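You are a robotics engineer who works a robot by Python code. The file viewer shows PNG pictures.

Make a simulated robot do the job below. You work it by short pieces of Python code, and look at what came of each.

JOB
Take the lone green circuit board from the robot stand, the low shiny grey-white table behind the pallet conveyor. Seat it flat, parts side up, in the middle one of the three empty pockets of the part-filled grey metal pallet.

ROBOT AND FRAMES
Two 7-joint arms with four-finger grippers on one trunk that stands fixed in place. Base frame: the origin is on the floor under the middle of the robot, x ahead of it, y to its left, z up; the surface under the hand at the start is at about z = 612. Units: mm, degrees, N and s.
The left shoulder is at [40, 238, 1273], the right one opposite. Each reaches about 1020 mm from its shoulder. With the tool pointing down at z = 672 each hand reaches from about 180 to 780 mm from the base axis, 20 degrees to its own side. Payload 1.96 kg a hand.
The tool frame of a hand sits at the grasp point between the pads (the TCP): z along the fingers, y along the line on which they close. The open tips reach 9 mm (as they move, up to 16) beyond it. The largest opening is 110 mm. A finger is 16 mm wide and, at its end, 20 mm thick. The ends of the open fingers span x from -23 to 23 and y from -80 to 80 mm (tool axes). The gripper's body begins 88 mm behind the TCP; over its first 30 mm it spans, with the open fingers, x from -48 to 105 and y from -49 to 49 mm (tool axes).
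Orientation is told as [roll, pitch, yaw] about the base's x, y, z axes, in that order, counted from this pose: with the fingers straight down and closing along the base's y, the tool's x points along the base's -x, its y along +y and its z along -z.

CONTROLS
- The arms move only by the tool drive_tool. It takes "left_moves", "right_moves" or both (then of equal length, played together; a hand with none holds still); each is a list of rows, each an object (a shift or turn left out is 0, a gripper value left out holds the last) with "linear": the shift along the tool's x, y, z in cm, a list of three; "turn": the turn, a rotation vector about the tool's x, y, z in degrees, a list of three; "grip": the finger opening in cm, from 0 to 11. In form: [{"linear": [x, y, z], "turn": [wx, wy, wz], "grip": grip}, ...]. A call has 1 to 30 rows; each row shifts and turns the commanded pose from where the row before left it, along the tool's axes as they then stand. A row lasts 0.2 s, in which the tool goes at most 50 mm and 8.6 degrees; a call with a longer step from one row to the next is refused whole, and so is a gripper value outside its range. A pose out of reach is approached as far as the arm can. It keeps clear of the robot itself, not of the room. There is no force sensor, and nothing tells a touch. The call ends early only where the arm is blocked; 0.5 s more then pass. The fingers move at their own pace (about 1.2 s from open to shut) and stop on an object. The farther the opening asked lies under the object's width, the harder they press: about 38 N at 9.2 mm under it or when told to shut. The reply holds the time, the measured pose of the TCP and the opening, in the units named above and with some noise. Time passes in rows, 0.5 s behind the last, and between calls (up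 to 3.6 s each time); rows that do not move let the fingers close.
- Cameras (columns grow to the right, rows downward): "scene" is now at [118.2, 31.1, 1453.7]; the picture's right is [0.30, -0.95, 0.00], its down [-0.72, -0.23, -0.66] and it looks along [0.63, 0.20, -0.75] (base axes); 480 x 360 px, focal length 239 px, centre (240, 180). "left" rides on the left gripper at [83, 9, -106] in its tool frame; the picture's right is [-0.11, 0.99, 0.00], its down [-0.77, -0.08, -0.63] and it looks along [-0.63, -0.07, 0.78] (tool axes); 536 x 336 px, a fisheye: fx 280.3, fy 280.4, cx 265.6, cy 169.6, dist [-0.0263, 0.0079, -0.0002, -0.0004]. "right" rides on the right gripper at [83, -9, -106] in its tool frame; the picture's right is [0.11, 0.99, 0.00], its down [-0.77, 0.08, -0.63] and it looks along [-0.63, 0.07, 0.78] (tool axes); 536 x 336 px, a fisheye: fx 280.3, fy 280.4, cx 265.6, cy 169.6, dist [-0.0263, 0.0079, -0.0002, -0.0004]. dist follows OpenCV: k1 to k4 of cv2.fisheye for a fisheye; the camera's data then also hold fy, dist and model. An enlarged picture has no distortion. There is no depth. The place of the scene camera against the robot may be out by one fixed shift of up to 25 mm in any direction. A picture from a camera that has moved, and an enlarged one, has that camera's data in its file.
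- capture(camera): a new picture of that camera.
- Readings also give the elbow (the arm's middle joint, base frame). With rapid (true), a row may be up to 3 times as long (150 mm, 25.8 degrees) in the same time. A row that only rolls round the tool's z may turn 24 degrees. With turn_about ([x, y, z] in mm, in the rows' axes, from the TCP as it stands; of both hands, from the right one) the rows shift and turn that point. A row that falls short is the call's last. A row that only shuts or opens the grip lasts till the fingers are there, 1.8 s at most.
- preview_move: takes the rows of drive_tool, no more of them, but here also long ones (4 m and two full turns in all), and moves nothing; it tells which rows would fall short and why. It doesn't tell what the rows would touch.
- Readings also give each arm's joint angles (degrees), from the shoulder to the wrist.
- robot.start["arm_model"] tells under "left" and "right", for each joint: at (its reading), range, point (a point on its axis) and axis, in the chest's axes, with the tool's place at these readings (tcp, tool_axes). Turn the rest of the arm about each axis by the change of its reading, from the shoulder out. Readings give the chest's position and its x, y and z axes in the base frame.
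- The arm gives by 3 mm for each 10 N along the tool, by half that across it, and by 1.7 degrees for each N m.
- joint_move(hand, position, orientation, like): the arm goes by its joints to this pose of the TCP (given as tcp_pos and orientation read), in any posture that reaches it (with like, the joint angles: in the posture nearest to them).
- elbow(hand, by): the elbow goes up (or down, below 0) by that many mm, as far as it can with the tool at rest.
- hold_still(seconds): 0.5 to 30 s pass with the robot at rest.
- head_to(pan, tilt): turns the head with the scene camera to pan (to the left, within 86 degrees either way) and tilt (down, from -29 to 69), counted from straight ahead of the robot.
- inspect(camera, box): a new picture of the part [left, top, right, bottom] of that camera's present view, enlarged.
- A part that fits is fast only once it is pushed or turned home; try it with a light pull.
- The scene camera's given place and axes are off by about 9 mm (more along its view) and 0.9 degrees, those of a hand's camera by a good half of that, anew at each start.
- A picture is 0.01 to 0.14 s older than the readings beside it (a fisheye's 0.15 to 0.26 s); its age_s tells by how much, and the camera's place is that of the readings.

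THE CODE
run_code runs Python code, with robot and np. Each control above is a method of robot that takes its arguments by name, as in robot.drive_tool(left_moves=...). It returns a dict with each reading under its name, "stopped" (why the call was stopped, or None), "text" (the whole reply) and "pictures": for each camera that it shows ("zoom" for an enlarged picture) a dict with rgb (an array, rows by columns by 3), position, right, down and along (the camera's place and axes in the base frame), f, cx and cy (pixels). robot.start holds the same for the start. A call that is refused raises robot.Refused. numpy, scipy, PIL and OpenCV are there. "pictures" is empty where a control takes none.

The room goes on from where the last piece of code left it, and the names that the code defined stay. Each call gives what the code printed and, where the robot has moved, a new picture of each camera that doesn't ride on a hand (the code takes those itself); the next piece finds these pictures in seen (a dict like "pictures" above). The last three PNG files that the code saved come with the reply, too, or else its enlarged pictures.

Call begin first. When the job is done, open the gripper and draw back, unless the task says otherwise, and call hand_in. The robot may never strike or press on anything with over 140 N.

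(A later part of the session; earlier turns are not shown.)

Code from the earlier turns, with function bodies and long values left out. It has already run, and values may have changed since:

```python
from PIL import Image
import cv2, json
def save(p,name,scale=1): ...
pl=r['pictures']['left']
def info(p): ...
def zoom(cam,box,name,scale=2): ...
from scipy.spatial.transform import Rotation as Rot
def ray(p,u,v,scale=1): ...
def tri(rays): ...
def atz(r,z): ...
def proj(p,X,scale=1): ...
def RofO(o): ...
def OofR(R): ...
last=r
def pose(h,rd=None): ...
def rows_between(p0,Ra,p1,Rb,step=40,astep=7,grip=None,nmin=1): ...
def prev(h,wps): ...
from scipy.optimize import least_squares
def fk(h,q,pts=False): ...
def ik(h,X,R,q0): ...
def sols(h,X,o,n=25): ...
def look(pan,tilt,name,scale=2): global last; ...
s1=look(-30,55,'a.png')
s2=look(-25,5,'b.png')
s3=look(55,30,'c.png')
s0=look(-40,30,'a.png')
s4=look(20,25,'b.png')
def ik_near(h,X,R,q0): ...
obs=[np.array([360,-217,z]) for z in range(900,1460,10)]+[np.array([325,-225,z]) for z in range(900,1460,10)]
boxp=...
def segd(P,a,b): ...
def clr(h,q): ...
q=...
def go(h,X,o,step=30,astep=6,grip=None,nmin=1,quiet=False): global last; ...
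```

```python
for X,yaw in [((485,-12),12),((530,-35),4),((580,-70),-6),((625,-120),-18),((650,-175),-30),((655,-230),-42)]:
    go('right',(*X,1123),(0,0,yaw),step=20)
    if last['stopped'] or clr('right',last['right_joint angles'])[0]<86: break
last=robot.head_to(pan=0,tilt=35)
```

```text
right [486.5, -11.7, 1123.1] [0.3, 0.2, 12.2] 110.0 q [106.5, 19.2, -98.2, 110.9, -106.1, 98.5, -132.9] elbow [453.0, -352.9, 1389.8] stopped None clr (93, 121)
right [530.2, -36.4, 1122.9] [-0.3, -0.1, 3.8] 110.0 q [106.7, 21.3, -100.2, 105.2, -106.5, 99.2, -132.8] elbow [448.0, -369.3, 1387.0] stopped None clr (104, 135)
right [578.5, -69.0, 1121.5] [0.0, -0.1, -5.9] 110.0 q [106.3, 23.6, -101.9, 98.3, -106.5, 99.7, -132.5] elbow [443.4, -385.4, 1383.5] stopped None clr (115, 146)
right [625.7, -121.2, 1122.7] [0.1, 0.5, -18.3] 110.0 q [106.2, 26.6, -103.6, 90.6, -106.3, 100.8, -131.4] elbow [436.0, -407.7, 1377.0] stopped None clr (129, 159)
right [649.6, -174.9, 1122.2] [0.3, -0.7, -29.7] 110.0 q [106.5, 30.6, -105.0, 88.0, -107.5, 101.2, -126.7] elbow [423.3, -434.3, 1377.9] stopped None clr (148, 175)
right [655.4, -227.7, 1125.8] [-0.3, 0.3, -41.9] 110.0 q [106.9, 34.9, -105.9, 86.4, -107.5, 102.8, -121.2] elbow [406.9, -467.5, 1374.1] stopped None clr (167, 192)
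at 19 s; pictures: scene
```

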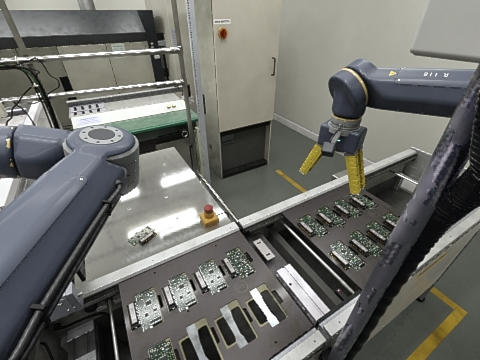

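```python
last=robot.hold_still(seconds=1);print(last['right_tcp_pos'],last['right_orientation'])
go('left',(400,545,1170),(0,0,0))
go('left',(560,470,1190),(0,0,0))
go('left',(720,350,1190),(0,0,0))
qa=np.array(last['left_joint angles'])
for yaw in (143,90,30):
  qb=ik_near('left',np.array([720,350,1190.]),RofO((0,0,yaw)),[105,20,-100,55,-105,100,-40]);print(yaw,qb)
qb=ik_near('left',np.array([720,350,1190.]),RofO((0,0,90)),[105,20,-100,55,-105,100,-40])
for t in np.linspace(0,1,11):
    X,R,P=fk('left',qa+(qb-qa)*t,True);print(round(t,1),'tcp',X,'elbow',P[3],'wrist',P[5])
```

```text
[655.3, -228.1, 1125.8] [-0.3, 0.3, -41.9]
left [400.7, 542.8, 1170.2] [0.0, 0.2, 0.1] 110.0 q [94.0, -6.8, 74.2, 114.5, 32.8, 129.3, 24.0] elbow [480.9, 216.0, 1312.3] stopped None clr (437, 384)
left [559.0, 470.6, 1193.1] [0.1, 0.1, -0.1] 110.0 q [92.1, -14.4, 70.1, 94.1, 30.2, 142.5, 43.4] elbow [477.5, 160.2, 1297.1] stopped None clr (389, 345)
left [721.5, 350.2, 1188.8] [0.1, -0.1, 0.0] 110.0 q [90.3, -15.8, 64.5, 63.3, 41.7, 148.0, 74.8] elbow [472.8, 144.3, 1289.6] stopped None clr (379, 341)
143 [ 111.8   35.3 -111.1   63.9 -106.4  110.5  -47.3]
90 [ 116.7   33.2 -122.5   63.9  -94.9  103.1  -99. ]
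30 [ 118.6   32.1 -127.2   63.9  -90.1  100.2 -158.9]
0.0 tcp [ 722.5  351.3 1188.7] elbow [ 474.   147.4 1289.6] wrist [ 722.   350.9 1416.6]
0.1 tcp [ 663.3  461.  1335.8] elbow [ 477.4  178.8 1318.6] wrist [ 686.5  349.7 1533.3]
0.2 tcp [ 570.5  496.8 1499.9] elbow [ 476.9  207.9 1345.3] wrist [ 646.8  321.1 1623.4]
0.3 tcp [ 469.4  446.2 1641.2] elbow [ 473.5  235.5 1368.7] wrist [ 613.9  274.6 1681.4]
0.4 tcp [ 393.9  325.8 1724.4] elbow [ 468.1  262.6 1388.3] wrist [ 596.2  222.3 1706.1]
0.5 tcp [ 371.7  176.8 1730.8] elbow [ 461.1  290.3 1403.9] wrist [ 597.5  177.3 1699.9]
0.6 tcp [ 411.9   51.9 1663.4] elbow [ 452.7  319.5 1415.6] wrist [ 616.8  151.5 1668.2]
0.7 tcp [ 500.2   -3.  1544.3] elbow [ 442.3  350.9 1423.7] wrist [ 648.5  153.6 1617.6]
0.8 tcp [ 604.3   35.4 1405.8] elbow [ 429.4  384.7 1428.7] wrist [ 683.5  188.5 1555. ]
0.9 tcp [ 687.   162.6 1280. ] elbow [ 413.   420.8 1430.8] wrist [ 710.8  255.7 1486.7]
1.0 tcp [ 720.  350. 1190.] elbow [ 392.5  458.2 1430.3] wrist [ 719.9  350.1 1417.9]
at 24 s; pictures: scene
```

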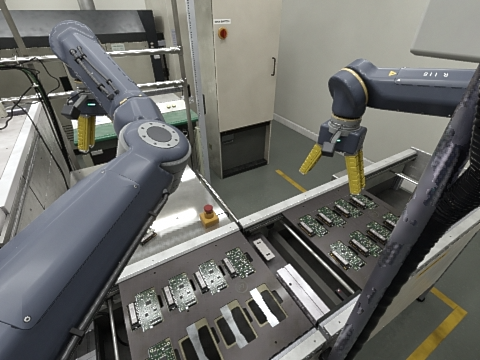

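```python
def rep(h): print(h,last[h+'_tcp_pos'],last[h+'_orientation'],last[h+'_opening'],'q',last[h+'_joint angles'],'elbow',last[h+'_elbow'],'stopped',last['stopped'],'t',last['clock'])
qb=ik_near('left',np.array([720,330,1190.]),RofO((0,0,120)),[100,25,-100,60,-105,100,-70]);print(qb)
try:
    last=robot.joint_move(hand='left',position=[720,330,1190],orientation=[0,0,120],like=qb.tolist());print(last['text'])
except robot.Refused as e: print('refused',e)
```

```text
[ 110.7   34.3 -108.6   64.8 -108.2  111.6  -68.4]
refused it found no way there; nothing moved
at 24 s; pictures: scene
```

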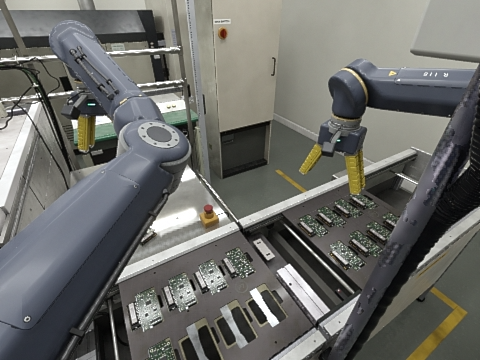

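```python
print('rack',tri([ray(s4,565,92,2),ray(s2,88,290,2)]))
print('rack mid post',tri([ray(s4,306,90,2),ray(s3,693,25,2)]))
print('stand far corner',atz(ray(s4,513,377,2),782))
Wc=fk('left',qa,True)[2][5]
def arm_for(j3,q0):
    def f(x):
        q=np.array(q0,float);q[[0,1,3]]=x;q[2]=j3;return fk('left',q,True)[2][5]-Wc
    s=least_squares(f,np.array(q0)[[0,1,3]]);q=np.array(q0,float);q[[0,1,3]]=s.x;q[2]=j3;return q
path=[qa.copy()];q=qa.copy()
for j3,j5,j6,j7 in [(55,42,95,60),(30,30,55,40),(0,0,35,20),(-35,-50,35,0),(-70,-100,60,-25),(-100,-112,108,-55)]:
    q=arm_for(j3,q);q[4:]=j5,j6,j7;path.append(q.copy())
for a,b in zip(path[:-1],path[1:]):
    Xa=fk('left',a)[0];X,R,P=fk('left',b,True)
    mid=np.array([fk('left',a+(b-a)*t)[0] for t in np.linspace(0,1,9)])
    dev=max(segd([m],Xa,X) for m in mid)
    print(b,'tcp',X,OofR(R),'elbow',P[3],'dev',round(dev),'sink',round(min(Xa[2],X[2])-mid[:,2].min()))
```

```text
rack (array([1821.9,  372.7, 1627.6]), [4.716088227055631, 4.716088227055462])
rack mid post (array([1451.4, 1054.4, 1629.6]), [1.8347718336883547, 1.8347718336880674])
stand far corner [1510.2  425.6  782. ]
[ 86.4 -13.6  55.   63.3  42.   95.   60. ] tcp [ 709.7  536.4 1284.7] [ 44.9  35.3 -26.3] elbow [ 477.   161.6 1264.4] dev 27 sink 0
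[78.1 -4.6 30.  63.3 30.  55.  40. ] tcp [ 724.1  550.7 1526.1] [-171.8   61.    98.8] elbow [ 478.9  220.1 1209.6] dev 43 sink 0
[74.1 10.3  0.  63.3  0.  35.  20. ] tcp [ 769.2  366.2 1639. ] [-171.2   -9.   153.3] elbow [ 467.9  318.1 1185.5] dev 47 sink 0
[ 79.4  26.4 -35.   63.3 -50.   35.    0. ] tcp [ 837.2  190.4 1530.2] [ 120.7   12.4 -137.1] elbow [ 443.   419.  1225.5] dev 54 sink 0
[  92.7   35.2  -70.    63.3 -100.    60.   -25. ] tcp [ 874.4  224.4 1303.9] [ 11.   59.7 153. ] elbow [ 418.6  468.9 1302.4] dev 54 sink 0
[ 106.5   36.2 -100.    63.3 -112.   108.   -55. ] tcp [ 745.5  336.3 1190.4] [ -1.8   6.7 132.9] elbow [ 402.5  474.2 1374.7] dev 28 sink 0
at 24 s; pictures: none, as the robot has not moved
```

```python
for b in path[1:]:
    X,R=fk('left',b)
    try:
        last=robot.joint_move(hand='left',position=X.tolist(),orientation=OofR(R).tolist(),like=b.tolist());rep('left')
    except robot.Refused as e: print('refused',e);break
    if last['stopped'] or np.abs(np.array(last['left_joint angles'])-b).max()>25: print('differs',b);break
```

```text
left [709.6, 536.2, 1284.3] [44.8, 35.0, -26.2] 109.5 q [88.7, -14.8, 60.6, 63.0, 38.7, 91.2, 63.2] elbow [477.1, 151.0, 1277.6] stopped None t 26.6
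left [724.8, 549.8, 1527.3] [-171.6, 60.8, 99.1] 110.1 q [83.7, -11.3, 47.9, 63.1, 6.4, 48.1, 55.7] elbow [481.2, 175.3, 1246.6] stopped None t 28.4
left [769.8, 366.2, 1639.0] [-171.1, -9.1, 153.2] 110.1 q [75.0, 17.1, -13.6, 63.1, 24.5, 39.0, 3.4] elbow [459.5, 361.5, 1194.9] stopped None t 31.2
left [836.9, 190.0, 1529.0] [120.8, 12.6, -136.8] 110.1 q [79.5, 26.6, -35.3, 63.4, -49.6, 34.8, -0.3] elbow [440.1, 419.6, 1223.9] stopped None t 33.7
left [874.8, 223.7, 1302.8] [10.6, 59.6, 152.8] 110.1 q [94.6, 35.7, -74.2, 63.2, -96.3, 57.8, -24.7] elbow [416.1, 468.9, 1312.1] stopped None t 35.7
left [745.3, 337.1, 1190.0] [-1.7, 6.6, 132.9] 110.1 q [107.2, 36.1, -101.5, 63.1, -110.4, 107.1, -55.0] elbow [403.1, 474.0, 1377.0] stopped None t 37.7
at 38 s; pictures: scene
```

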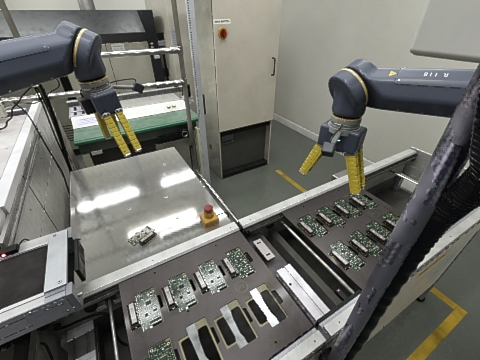

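```python
cmd={'left':fk('left',path[-1]),'right':pose('right')}
def mv(h,X,o,step=30,astep=6,grip=None,nmin=1,quiet=False,settle=0):
    global last
    p,R=cmd[h];Rb=RofO(o) if np.shape(o)==(3,) else o;X=np.array(X,float)
    rows=rows_between(p,R,X,Rb,step,astep,grip,nmin)
    rows+= [{'linear':[0,0,0]}]*settle
    last=robot.drive_tool(**{h+'_moves':rows});cmd[h]=(X,Rb)
    pm,Rm=pose(h)
    if not quiet: print(h,last[h+'_tcp_pos'],last[h+'_orientation'],last[h+'_opening'],'err',pm-X,np.degrees(Rot.from_matrix(Rm@Rb.T).as_rotvec()),'elbow',last[h+'_elbow'],'q',last[h+'_joint angles'],'stopped',last['stopped'])
    if last['stopped']: print(last['text']); raise RuntimeError('stopped')
    return last
shots=[]
def shot(h,name=None,scale=2):
    global last
    r=robot.capture(camera=h);p=r['pictures'][h];p['tcp']=pose(h)
    if name: save(p,name,scale)
    return p
mv('left',(580,190,1130),(0,0,70))
mv('left',(430,60,1030),(0,0,30),settle=2)
p=shot('left','a.png');print(info({k:v for k,v in p.items() if k!='tcp'}))
```

```text
left [582.3, 191.0, 1132.0] [0.1, 0.0, 70.1] 110.1 err [2.3 1.  2. ] [0.  0.1 0.1] elbow [397.9, 480.7, 1374.6] q [107.1, 37.4, -101.8, 102.2, -109.6, 104.1, -79.8] stopped None
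left [428.8, 60.2, 1031.6] [0.1, -0.3, 29.9] 110.1 err [-1.2  0.2  1.6] [ 0.2 -0.2 -0.1] elbow [453.1, 397.0, 1326.3] q [98.6, 25.1, -102.4, 125.7, -117.1, 94.0, -78.6] stopped None
{'position': [350.3, 26.8, 1137.0], 'right': [-0.4028, 0.9153, 0.0015], 'down': [0.7079, 0.3104, 0.6346], 'along': [0.5804, 0.2566, -0.7729], 'f': 280.3, 'cx': 265.6, 'cy': 169.6, 'fy': 280.4, 'dist': [-0.0263, 0.0079, -0.0002, -0.0004], 'model': 'fisheye', 'age_s': 0.219}
at 43 s; pictures: scene, a.png
```

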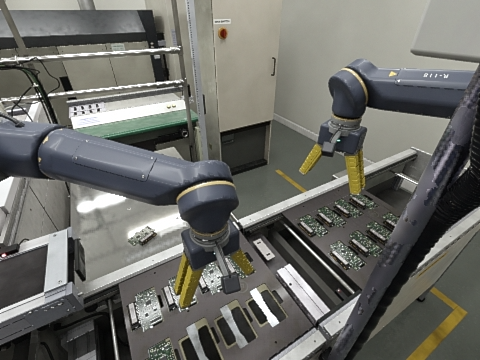

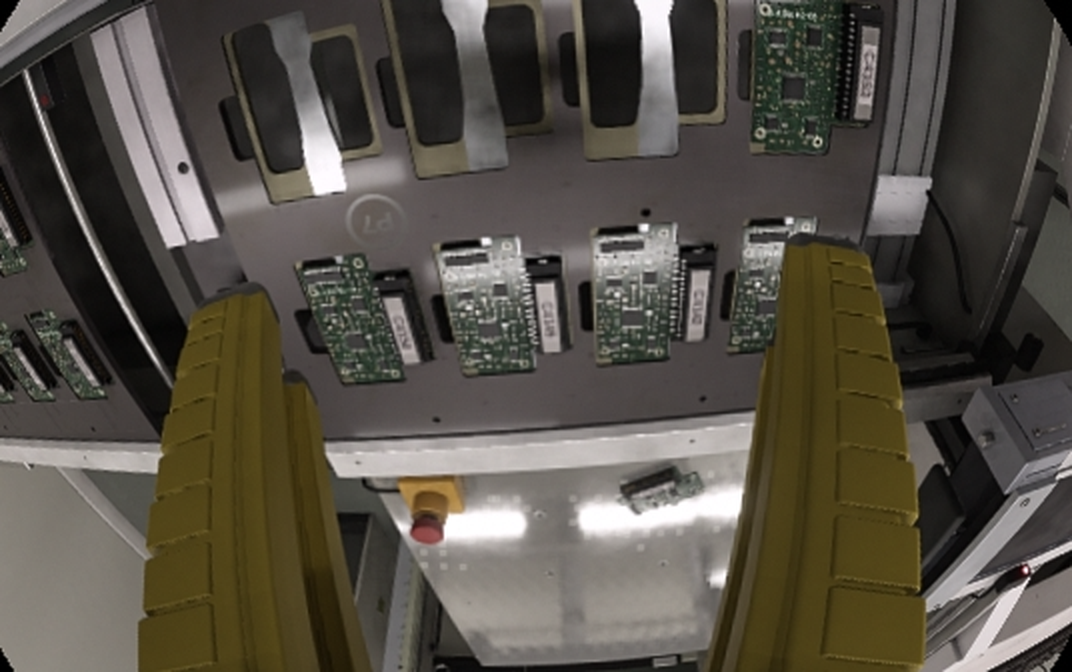

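```python
def zoomat(h,pts,name=None,margin=4,scale=2,base=None):
    base=base or robot.capture(camera=h)['pictures'][h]
    uv=proj(base,np.array(pts,float));H,W=base['rgb'].shape[:2]
    lo=np.maximum(uv.min(0)-margin,0);hi=np.minimum(uv.max(0)+margin,[W,H])
    if (hi-lo).min()<8: return None
    z=robot.inspect(camera=h,box=[int(lo[0]),int(lo[1]),int(hi[0]),int(hi[1])])['pictures']['zoom']
    if h!='scene': z['tcp']=pose(h)
    if name: save(z,name,scale)
    return z
def rect(c,ang,a,b):
    u=np.array([np.cos(np.radians(ang)),np.sin(np.radians(ang)),0]);v=np.array([-u[1],u[0],0])
    return [np.array(c)+i*a*u+j*b*v for i in(-1,1) for j in(-1,1)]
def ortho(p,c,ang,a,b,res=0.15):
    # image right = direction ang, image up = ang+90 (true top view)
    u=np.array([np.cos(np.radians(ang)),np.sin(np.radians(ang)),0]);v=np.array([-u[1],u[0],0])
    xs=np.arange(-a,a,res);ys=np.arange(b,-b,-res);gx,gy=np.meshgrid(xs,ys)
    X=np.array(c)+gx.reshape(-1,1)*u+gy.reshape(-1,1)*v
    uv=proj(p,X).astype(np.float32).reshape(*gx.shape,2)
    return cv2.remap(p['rgb'],uv[...,0],uv[...,1],cv2.INTER_CUBIC)
print([atz(ray(p,*q,2),865) for q in [(465,80),(495,310),(645,300)]])
Pc=atz(ray(p,470,70,2),865);Bc=atz(ray(p,500,305,2),865)
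views=[]
def survey(X,o):
    mv('left',X,o,settle=3)
    b=shot('left');views.append({'full':b,'pocket':zoomat('left',rect(Pc,30,58,38),base=b),'board':zoomat('left',rect(Bc,30,55,36),base=b)})
survey((400,20,960),(0,0,30))
save(views[-1]['full'],'a.png',2);save(views[-1]['pocket'],'b.png',2);save(views[-1]['board'],'c.png',2)
```

```text
[array([418.7,  22.1, 865. ]), array([542.2,  87.5, 865. ]), array([498.8, 167.2, 865. ])]
left [398.3, 22.2, 962.9] [0.0, -0.2, 30.0] 110.1 err [-1.7  2.2  2.9] [ 0.1 -0.2  0. ] elbow [468.7, 349.2, 1276.7] q [91.4, 18.2, -106.0, 125.8, -125.5, 91.6, -68.9] stopped None
at 44 s; pictures: scene, a.png, b.png, c.png
```

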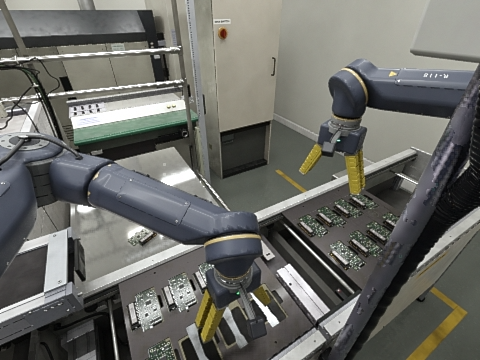

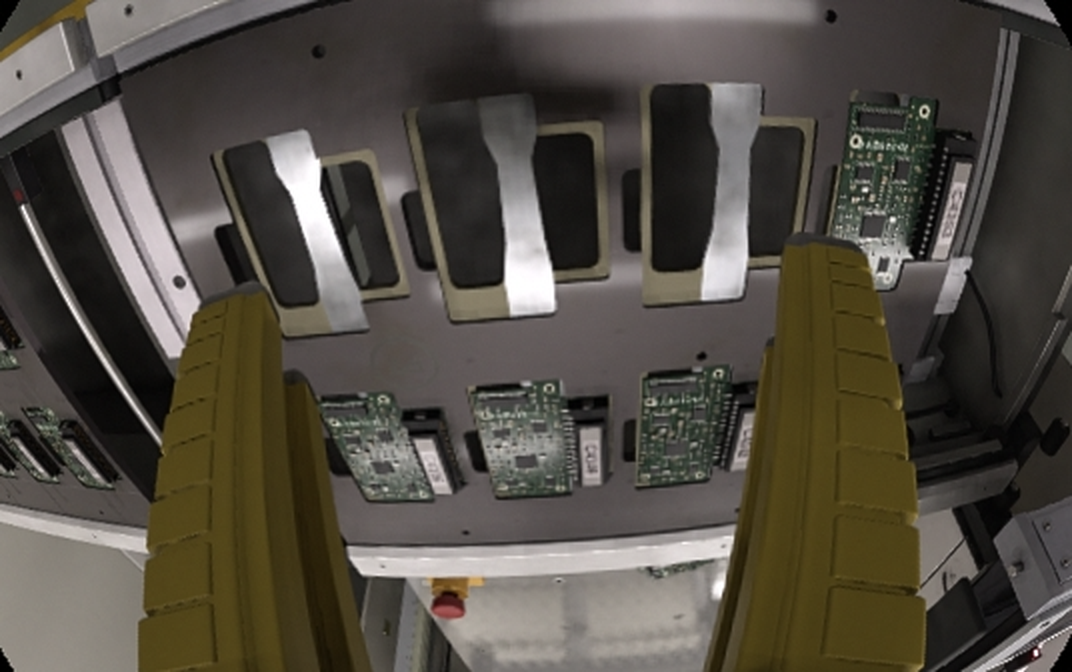

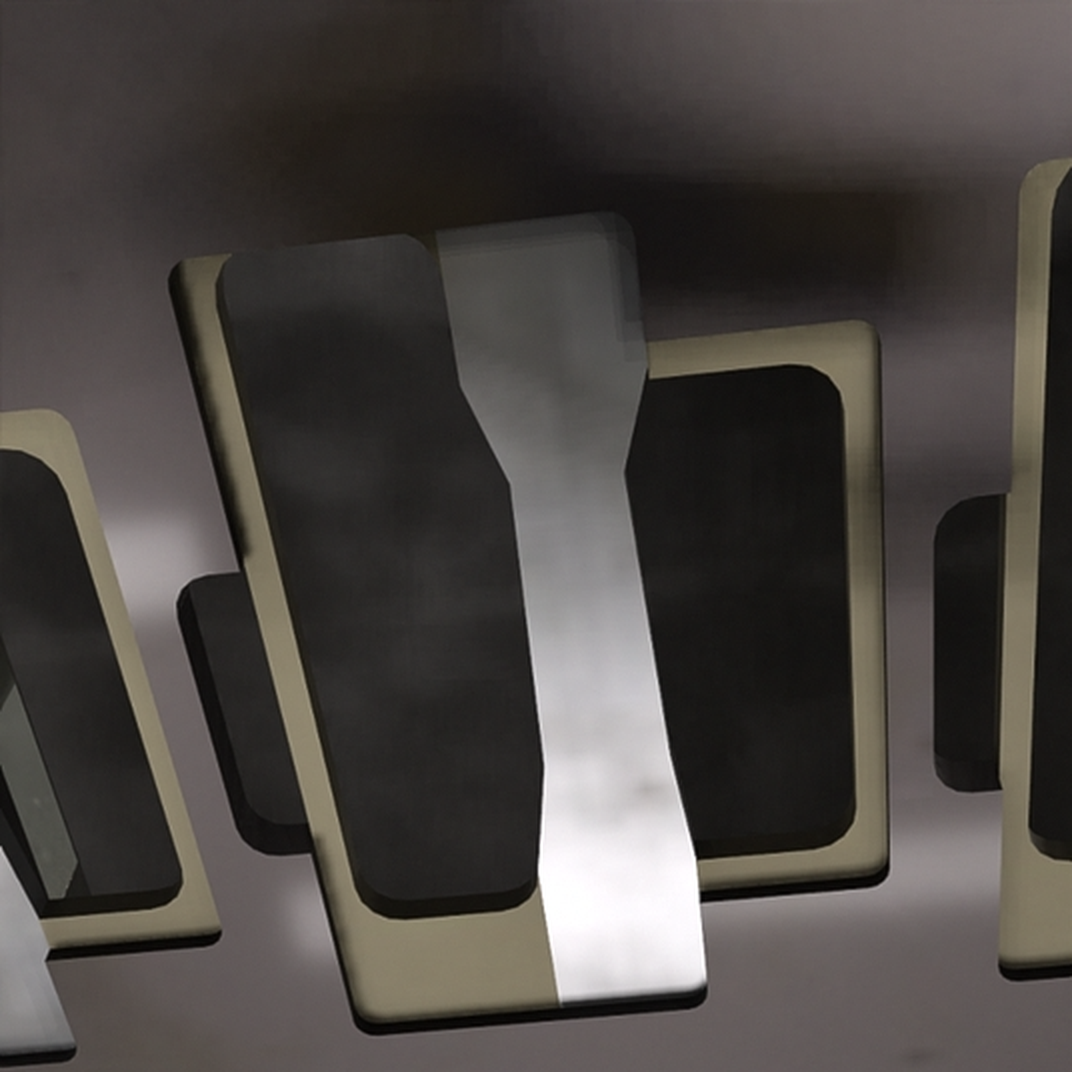

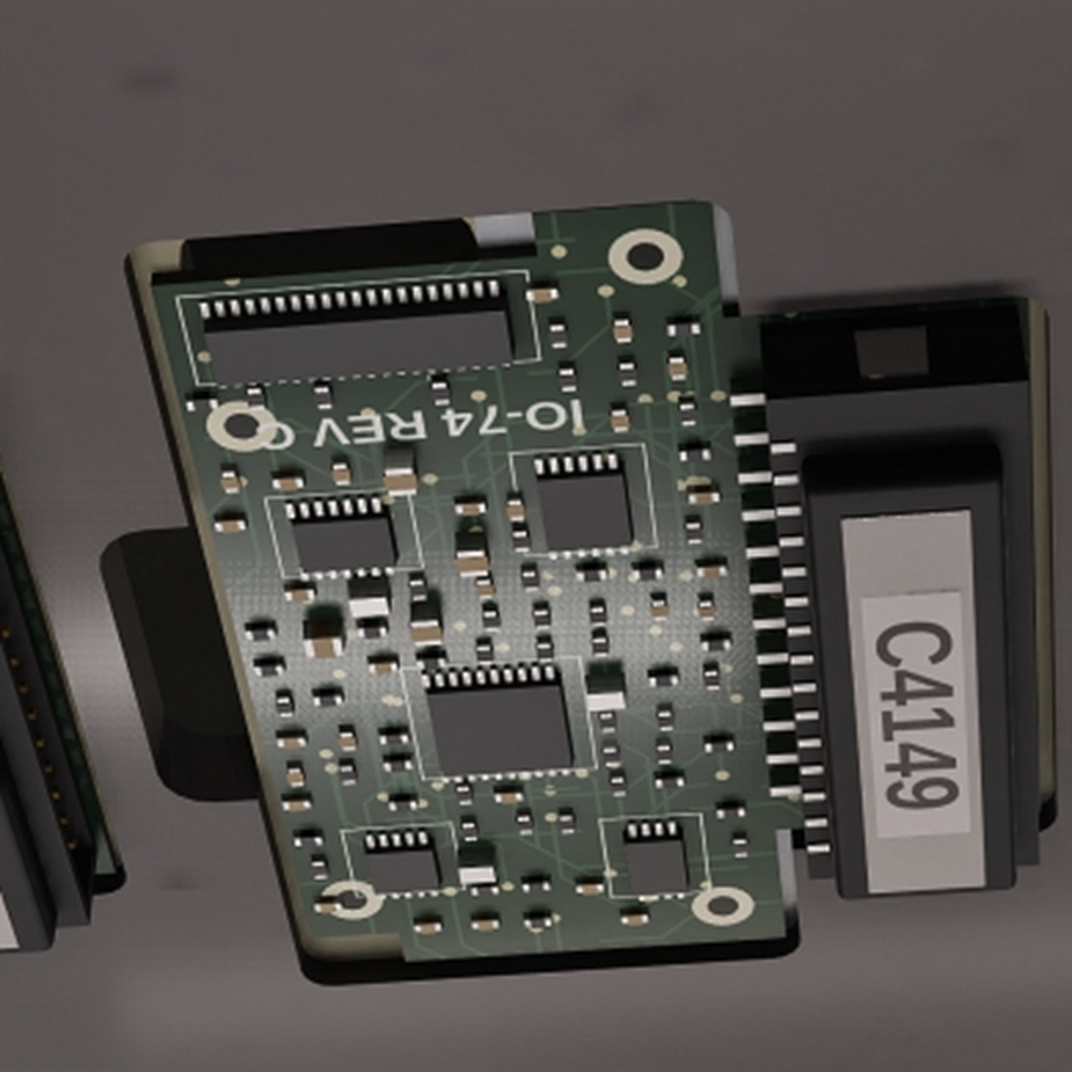

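```python
survey((490,70,965),(0,0,30))
survey((490,70,1000),(0,0,-20))
survey((520,30,975),(0,0,85))
survey((520,80,1010),(0,0,150))
survey((500,65,975),(0,0,205))
survey((430,35,965),(0,0,210))
def sheet(ims,name,cols=3):
    h=max(i.shape[0] for i in ims);w=max(i.shape[1] for i in ims);rows=(len(ims)+cols-1)//cols
    S=np.zeros((rows*h,cols*w,3),np.uint8)
    for k,i in enumerate(ims): S[k//cols*h:k//cols*h+i.shape[0],k%cols*w:k%cols*w+i.shape[1]]=i
    Image.fromarray(S).save(name)
sheet([ortho(v['board'],Bc,30,60,40,0.25) if v['board'] else np.zeros((2,2,3),np.uint8) for v in views],'a.png')
sheet([ortho(v['pocket'],Pc,30,60,40,0.25) if v['pocket'] else np.zeros((2,2,3),np.uint8) for v in views],'b.png')
```

```text
left [488.6, 68.3, 969.2] [0.0, 0.0, 29.9] 110.1 err [-1.4 -1.7  4.2] [ 0.   0.  -0.1] elbow [452.4, 400.0, 1289.7] q [94.1, 25.3, -107.7, 114.9, -119.1, 88.1, -86.5] stopped None
left [489.7, 71.3, 1001.6] [-0.2, -0.2, -20.2] 110.1 err [-0.3  1.3  1.6] [-0.3 -0.1 -0.2] elbow [449.9, 395.9, 1341.0] q [101.3, 24.7, -111.5, 115.8, -112.0, 83.4, -135.4] stopped None
left [519.5, 30.0, 973.6] [-0.1, -0.2, 84.8] 110.1 err [-0.5  0.  -1.4] [ 0.2 -0.1 -0.2] elbow [462.4, 363.8, 1259.9] q [88.9, 20.9, -99.6, 106.9, -123.6, 97.0, -38.2] stopped None
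left [520.1, 81.4, 1009.6] [0.0, 0.0, 150.1] 110.1 err [ 0.1  1.4 -0.4] [0.  0.  0.1] elbow [445.1, 414.6, 1239.4] q [85.2, 28.0, -89.2, 111.0, -129.9, 109.8, 17.6] stopped None
left [500.5, 65.9, 974.2] [0.2, -0.3, -155.2] 110.1 err [ 0.5  0.9 -0.8] [-0.3  0.2 -0.2] elbow [441.2, 405.7, 1171.8] q [75.2, 26.2, -82.1, 112.8, -141.6, 118.3, 70.0] stopped None
left [428.7, 35.1, 965.2] [0.0, 0.3, -150.2] 110.1 err [-1.3  0.1  0.2] [ 0.1 -0.3 -0.2] elbow [441.9, 375.7, 1141.6] q [71.7, 22.2, -82.2, 122.1, -147.4, 123.8, 84.3] stopped None
at 59 s; pictures: scene, a.png, b.png
```

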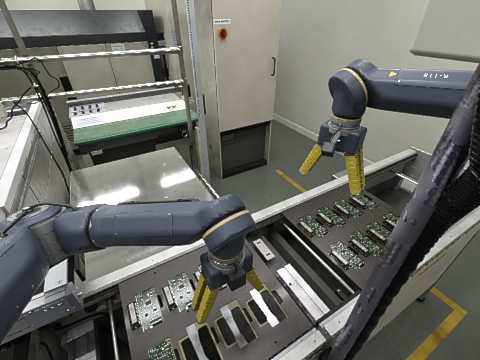

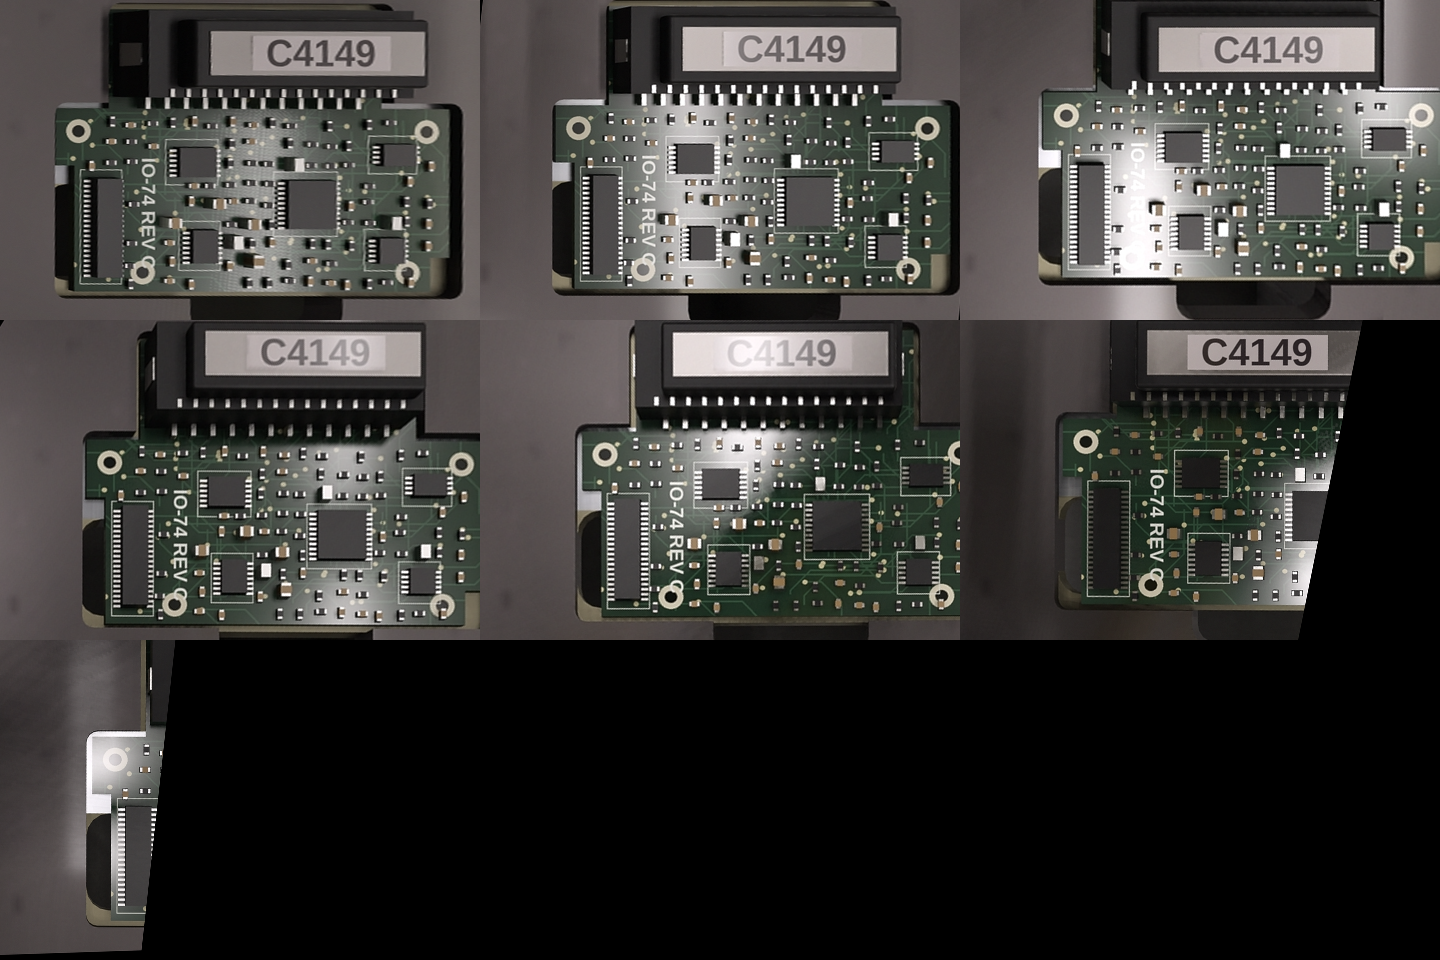

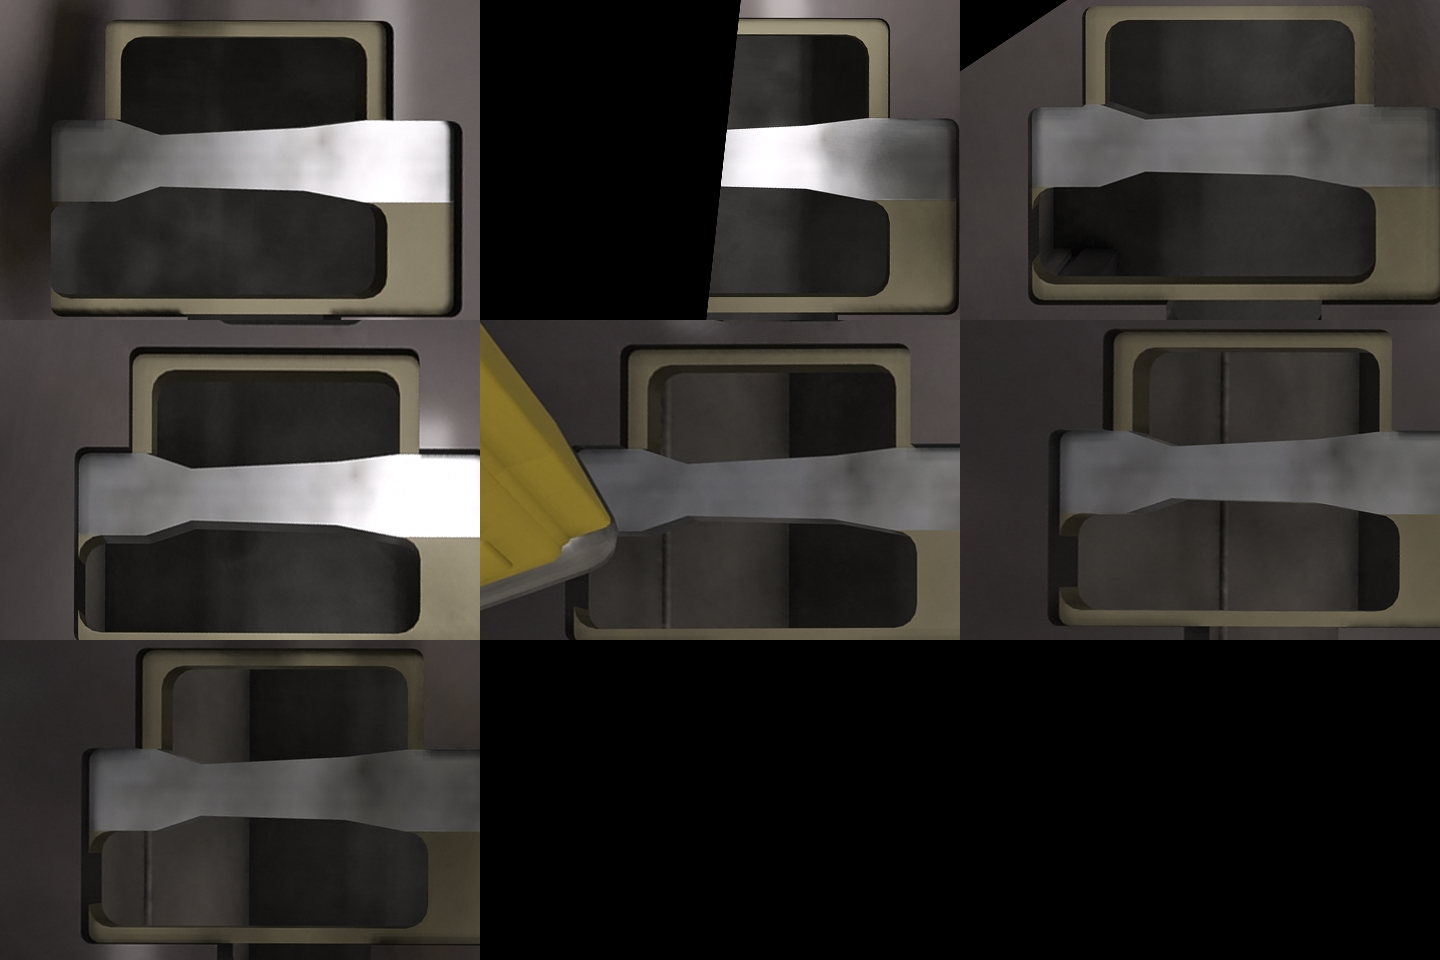

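```python
from scipy import ndimage as ndi
def uvframe(ang):
    u=np.array([np.cos(np.radians(ang)),np.sin(np.radians(ang)),0]);return u,np.array([-u[1],u[0],0])
def o2w(c,ang,a,b,res,px,py):
    u,v=uvframe(ang);return np.array(c)+(-a+px*res)*u+(b-py*res)*v
def ring(p,X0,ang=0,search=1.2):
    res=0.05;a=5
    g=cv2.GaussianBlur(ortho(p,X0,ang,a,a,res)[...,0].astype(np.float32),(0,0),2)
    th=np.linspace(0,2*np.pi,72,endpoint=False)
    def smp(cx,cy,r): return ndi.map_coordinates(g,[cy+r/res*np.sin(th),cx+r/res*np.cos(th)],order=1)
    def sc(x):
        cx,cy,r=x
        return np.sum(np.tanh((smp(cx,cy,r-0.25)-smp(cx,cy,r+0.25))/60))
    best=max(((sc((100+i,100+j,r)),100+i,100+j,r) for i in np.arange(-search/res,search/res+1,3) for j in np.arange(-search/res,search/res+1,3) for r in (2.9,3.05)))
    cx,cy,r=best[1:]
    for it in range(2):
        rr=np.arange(r-0.5,r+0.5,0.02);prof=np.array([smp(cx,cy,q) for q in rr]);d=-np.gradient(prof,axis=0)
        k=d.argmax(0);w=d.max(0);px=cx+rr[k]/res*np.cos(th);py=cy+rr[k]/res*np.sin(th)
        s=least_squares(lambda x:(np.hypot(px-x[0],py-x[1])-x[2]/res)*np.clip(w/np.median(w),0,1),[cx,cy,r],loss='cauchy',f_scale=1.0);cx,cy,r=s.x
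    X=o2w(X0,ang,a,a,res,cx,cy)
    return proj(p,X)[0],r,best[0]
guess={0:{4:(78,131),3:(142,272),1:(426,132),2:(407,273)},1:{4:(579,128),3:(643,269),1:(927,128),2:(908,270)},2:{4:(1066,115),1:(1421,115),2:(1401,258)},3:{4:(109,462),3:(174,604),1:(461,464),2:(442,605)},4:{4:(604,454),3:(670,597),2:(941,595)},5:{4:(1086,441),3:(1150,584)},6:{4:(115,759)}}
obsv=[]
for k,gs in guess.items():
    p=views[k]['board']
    for hh,(x,y) in gs.items():
        uv,rr,s=ring(p,o2w(Bc,30,60,40,0.25,x%480,y%320),30);obsv.append((p,('B3',hh),uv));print(k,hh,uv,round(rr,2),round(s))
def corr(p,x):
    # camera correction: x[:3] shift in camera axes (mm), x[3:6] rotation in camera axes (deg)
    C=np.stack([p['right'],p['down'],p['along']],1);q=dict(p)
    q['position']=np.array(p['position'])+C@x[:3]
    C2=C@Rot.from_rotvec(np.radians(x[3:6])).as_matrix();q['right'],q['down'],q['along']=C2.T
    return q
def bundle(obsv):
    keys=sorted(set(o[1] for o in obsv));X0=[tri([ray(o[0],*o[2]) for o in obsv if o[1]==k])[0] for k in keys]
    def f(x,raw=False):
        r=[]
        for p,k,uv in obsv:
            X=x[6+3*keys.index(k):][:3];q=corr(p,x[:6]);o,d=ray(q,*uv);r.append(np.cross(X-o,d))
        r=np.array(r)
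        return r if raw else np.r_[r.ravel()/0.2,x[:3]/4,x[3:6]/0.5]
    s=least_squares(f,np.r_[np.zeros(6),np.ravel(X0)])
    sd=np.sqrt(np.diag(np.linalg.inv(s.jac.T@s.jac)))
    print('cal',np.round(s.x[:6],2).tolist(),'sd',np.round(sd[:9],2).tolist(),'res',np.round(np.linalg.norm(f(s.x,True),axis=1),2).tolist())
    return s.x[:6],{k:s.x[6+3*i:9+3*i] for i,k in enumerate(keys)}
calL,PT=bundle(obsv);print(PT)
last=robot.elbow(hand='left',by=120);rep('left')
```

```text
0 4 [322.2 128. ] 3.0 69
0 3 [120.6 212.7] 3.0 61
0 1 [361.  452.6] 2.98 63
0 2 [175.4 449.5] 3.01 49
1 4 [315.6 146.6] 3.01 68
1 3 [145.5 240.3] 3.0 57
1 1 [353.1 495.3] 2.99 69
1 2 [199.8 492. ] 3.01 56
2 4 [185.7 216. ] 3.05 70
2 1 [432.7 383.2] 3.02 59
2 2 [338.  459.4] 3.07 62
3 4 [372.2 247.3] 3.03 71
3 3 [230.6 190.4] 3.03 64
3 1 [135.7 418.4] 3.02 67
3 2 [ 52.8 335.9] 3.04 62
4 4 [356.2 370.6] 3.05 70
4 3 [356.6 224.5] 3.06 67
4 2 [107.4 102. ] 3.06 68
5 4 [277.7 359.7] 3.06 71
5 3 [432.1 242.2] 3.05 67
6 4 [234.6  99.2] 3.01 36
cal [4.21, -0.23, -3.61, -0.74, -0.38, -1.04] sd [0.48, 2.48, 3.03, 0.11, 0.1, 0.08, 0.27, 0.21, 3.92] res [0.2, 0.13, 0.2, 0.34, 0.2, 0.08, 0.59, 0.47, 0.85, 0.23, 0.28, 0.2, 0.33, 0.49, 0.18, 0.32, 0.36, 0.1, 0.26, 0.13, 0.51]
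{('B3', 1): array([584.4, 127.9, 862. ]), ('B3', 2): array([598.9,  93.8, 862.2]), ('B3', 3): array([538.9,  58.3, 861.9]), ('B3', 4): array([505.6,  81.4, 861.6])}
left [428.6, 35.1, 965.4] [0.0, 0.3, -150.2] 110.1 q [90.6, 21.2, -104.2, 122.1, -125.1, 93.3, 103.6] elbow [465.5, 369.6, 1269.8] stopped None t 60.5
at 61 s; pictures: scene
```

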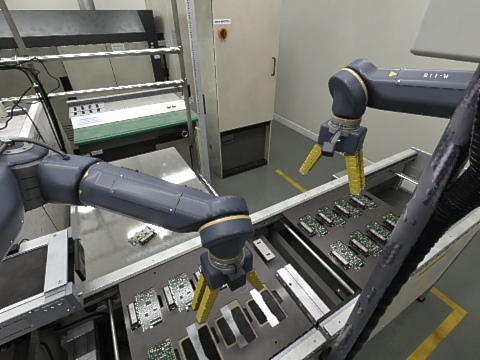

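```python
def tilt(yaw,tx=0,ty=0): return RofO((0,0,yaw))@Rot.from_rotvec(np.radians([tx,ty,0])).as_matrix()
def autorings(name,h='left',cal=None,ang=30):
    cal=calL if cal is None else cal
    b=shot(h);pts=[PT[(name,i)] for i in (1,2,3,4)]
    z=zoomat(h,pts,margin=8,base=corr(b,cal))
    if z is None: return b,None
    zc=corr(z,cal);out=[]
    for i in (1,2,3,4):
        uv=proj(zc,PT[(name,i)])[0];ub=proj(corr(b,cal),PT[(name,i)])[0]
        if min(uv)<10 or uv[0]>z['rgb'].shape[1]-10 or uv[1]>z['rgb'].shape[0]-10 or not(4<ub[0]<532 and 4<ub[1]<332): continue
        uv,rr,s=ring(zc,PT[(name,i)],ang,search=2.0);out.append((i,round(rr,2),round(s)))
        if s>48 and abs(rr-3.02)<0.12: obsv.append((z,(name,i),uv))
    print(out);return b,z
zs=[]
for X,R in [((545,85,1000),tilt(180,0,20)),((560,80,990),tilt(130,22,10)),((550,60,990),tilt(90,-22,10)),((530,70,980),tilt(50,0,25)),((490,70,985),tilt(30,0,-18))]:
    mv('left',X,R,settle=3);b,z=autorings('B3');zs.append(b['rgb'])
    if last['left_elbow'][2]<1190: last=robot.elbow(hand='left',by=80);rep('left')
sheet(zs,'a.png')
calL,PT=bundle(obsv);print(PT)
```

```text
left [544.0, 85.3, 999.1] [-0.1, 19.9, 179.7] 110.1 err [-1.   0.3 -0.9] [ 0.1  0.1 -0.3] elbow [445.1, 404.8, 1336.3] q [100.6, 26.2, -113.4, 120.2, -136.4, 84.5, 74.7] stopped None
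[(1, np.float64(3.14), 26), (2, np.float64(2.75), 24), (3, np.float64(3.12), 49), (4, np.float64(3.11), 36)]
left [560.3, 80.4, 990.4] [-22.3, 9.7, 127.8] 110.1 err [0.3 0.4 0.4] [ 0.1 -0.  -0.3] elbow [455.6, 337.1, 1397.4] q [109.1, 16.3, -126.8, 117.2, -133.0, 76.8, 34.6] stopped None
[(1, np.float64(3.21), 22), (2, np.float64(2.75), 21), (3, np.float64(3.08), 18), (4, np.float64(3.24), 24)]
left [547.8, 59.2, 989.7] [21.9, 9.7, 91.7] 110.1 err [-2.2 -0.8 -0.3] [ 0.1 -0.3 -0.2] elbow [462.0, 367.4, 1324.4] q [99.0, 20.9, -116.3, 88.3, -78.7, 83.4, -60.1] stopped None
[(1, np.float64(3.09), 20), (2, np.float64(2.87), 26), (3, np.float64(3.1), 21), (4, np.float64(3.15), 22)]
left [530.4, 69.1, 980.0] [-0.2, 24.8, 50.0] 110.1 err [ 0.4 -0.9  0. ] [ 0.  -0.3  0.1] elbow [437.6, 429.5, 1300.3] q [95.5, 29.8, -111.6, 99.1, -82.8, 71.4, -92.2] stopped None
[(1, np.float64(2.76), 18), (2, np.float64(3.12), 22), (3, np.float64(3.13), 27), (4, np.float64(3.01), 25)]
left [491.0, 69.2, 985.9] [0.0, -18.0, 30.0] 110.1 err [ 1.  -0.8  0.9] [-0. -0.  0.] elbow [456.5, 304.4, 1413.7] q [111.4, 12.1, -127.6, 122.3, -123.8, 76.4, -61.3] stopped None
[(1, np.float64(2.71), 24), (2, np.float64(3.03), 22), (3, np.float64(3.03), 22), (4, np.float64(2.91), 23)]
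cal [4.23, -5.49, 2.96, -0.73, -0.38, -1.05] sd [0.48, 0.66, 0.57, 0.11, 0.1, 0.08, 0.27, 0.2, 0.84] res [0.21, 0.13, 0.18, 0.31, 0.22, 0.09, 0.61, 0.49, 0.87, 0.22, 0.27, 0.2, 0.3, 0.51, 0.2, 0.33, 0.39, 0.1, 0.29, 0.17, 0.5, 0.1]
{('B3', 1): array([584.3, 127.9, 853.5]), ('B3', 2): array([598.9,  93.8, 853.8]), ('B3', 3): array([538.9,  58.3, 853.5]), ('B3', 4): array([505.6,  81.4, 853.2])}
at 72 s; pictures: scene, a.png
```

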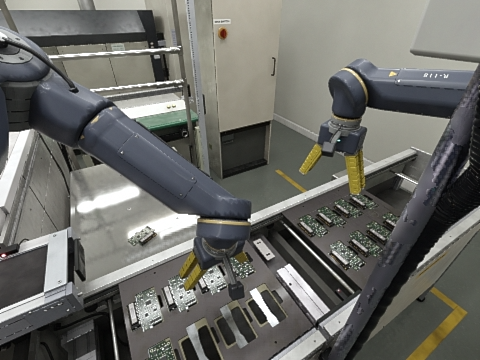

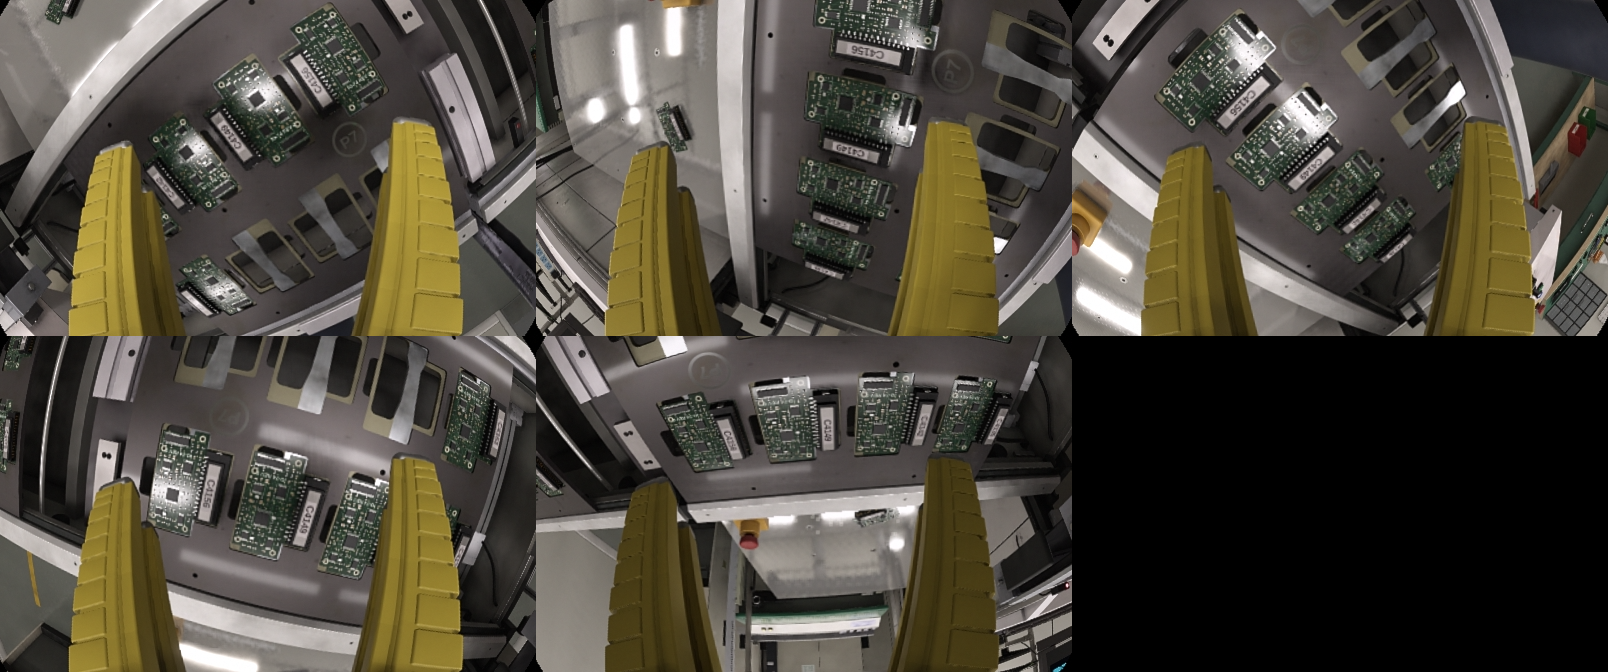

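```python
zs=[];tv=[]
for X,R in [((490,70,985),tilt(30,0,-18)),((530,70,980),tilt(50,0,25)),((550,60,990),tilt(90,-22,10)),((560,80,990),tilt(130,22,10)),((545,85,1000),tilt(180,0,20))]:
    mv('left',X,R,settle=3,quiet=True);b,z=autorings('B3');tv.append((b,z));zs.append(ortho(corr(z,calL),np.mean([PT[('B3',i)] for i in (1,2,3,4)],0),30,60,40,0.25))
    if last['left_elbow'][2]<1190: last=robot.elbow(hand='left',by=80);rep('left')
sheet(zs,'a.png')
calL,PT=bundle(obsv);print(PT);rep('left')
```

```text
[(1, np.float64(3.11), 68), (2, np.float64(3.13), 53), (3, np.float64(3.14), 58), (4, np.float64(3.11), 43)]
[(1, np.float64(3.07), 24), (2, np.float64(2.82), 20), (3, np.float64(3.06), 26), (4, np.float64(3.18), 26)]
[(1, np.float64(3.15), 68), (2, np.float64(3.17), 66), (3, np.float64(3.24), 28), (4, np.float64(3.12), 62)]
[(1, np.float64(3.14), 68), (2, np.float64(3.13), 66), (3, np.float64(3.12), 66), (4, np.float64(3.12), 58)]
[(1, np.float64(3.13), 68), (2, np.float64(3.13), 58), (3, np.float64(3.14), 67), (4, np.float64(3.14), 70)]
cal [3.58, -8.44, 5.93, -0.86, -0.28, -0.88] sd [0.43, 0.42, 0.2, 0.09, 0.09, 0.05, 0.17, 0.13, 0.42] res [0.3, 0.2, 0.16, 0.32, 0.36, 0.25, 0.56, 0.46, 0.88, 0.59, 0.7, 0.13, 0.38, 0.52, 0.19, 0.27, 0.11, 0.31, 0.22, 0.26, 0.49, 0.9, 0.75, 0.82, 0.43, 0.46, 0.4, 0.25, 0.19, 0.27, 0.32, 0.46]
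{('B3', 1): array([584.2, 127.4, 850.3]), ('B3', 2): array([598.6,  93.3, 850.6]), ('B3', 3): array([539. ,  58.2, 849.7]), ('B3', 4): array([505.7,  81.4, 849.7])}
left [545.1, 85.1, 998.8] [-0.1, 19.8, 179.8] 110.1 q [103.7, 25.0, -117.3, 120.0, -133.7, 80.0, 77.6] elbow [443.9, 399.8, 1354.7] stopped None t 83.3
at 83 s; pictures: scene, a.png
```

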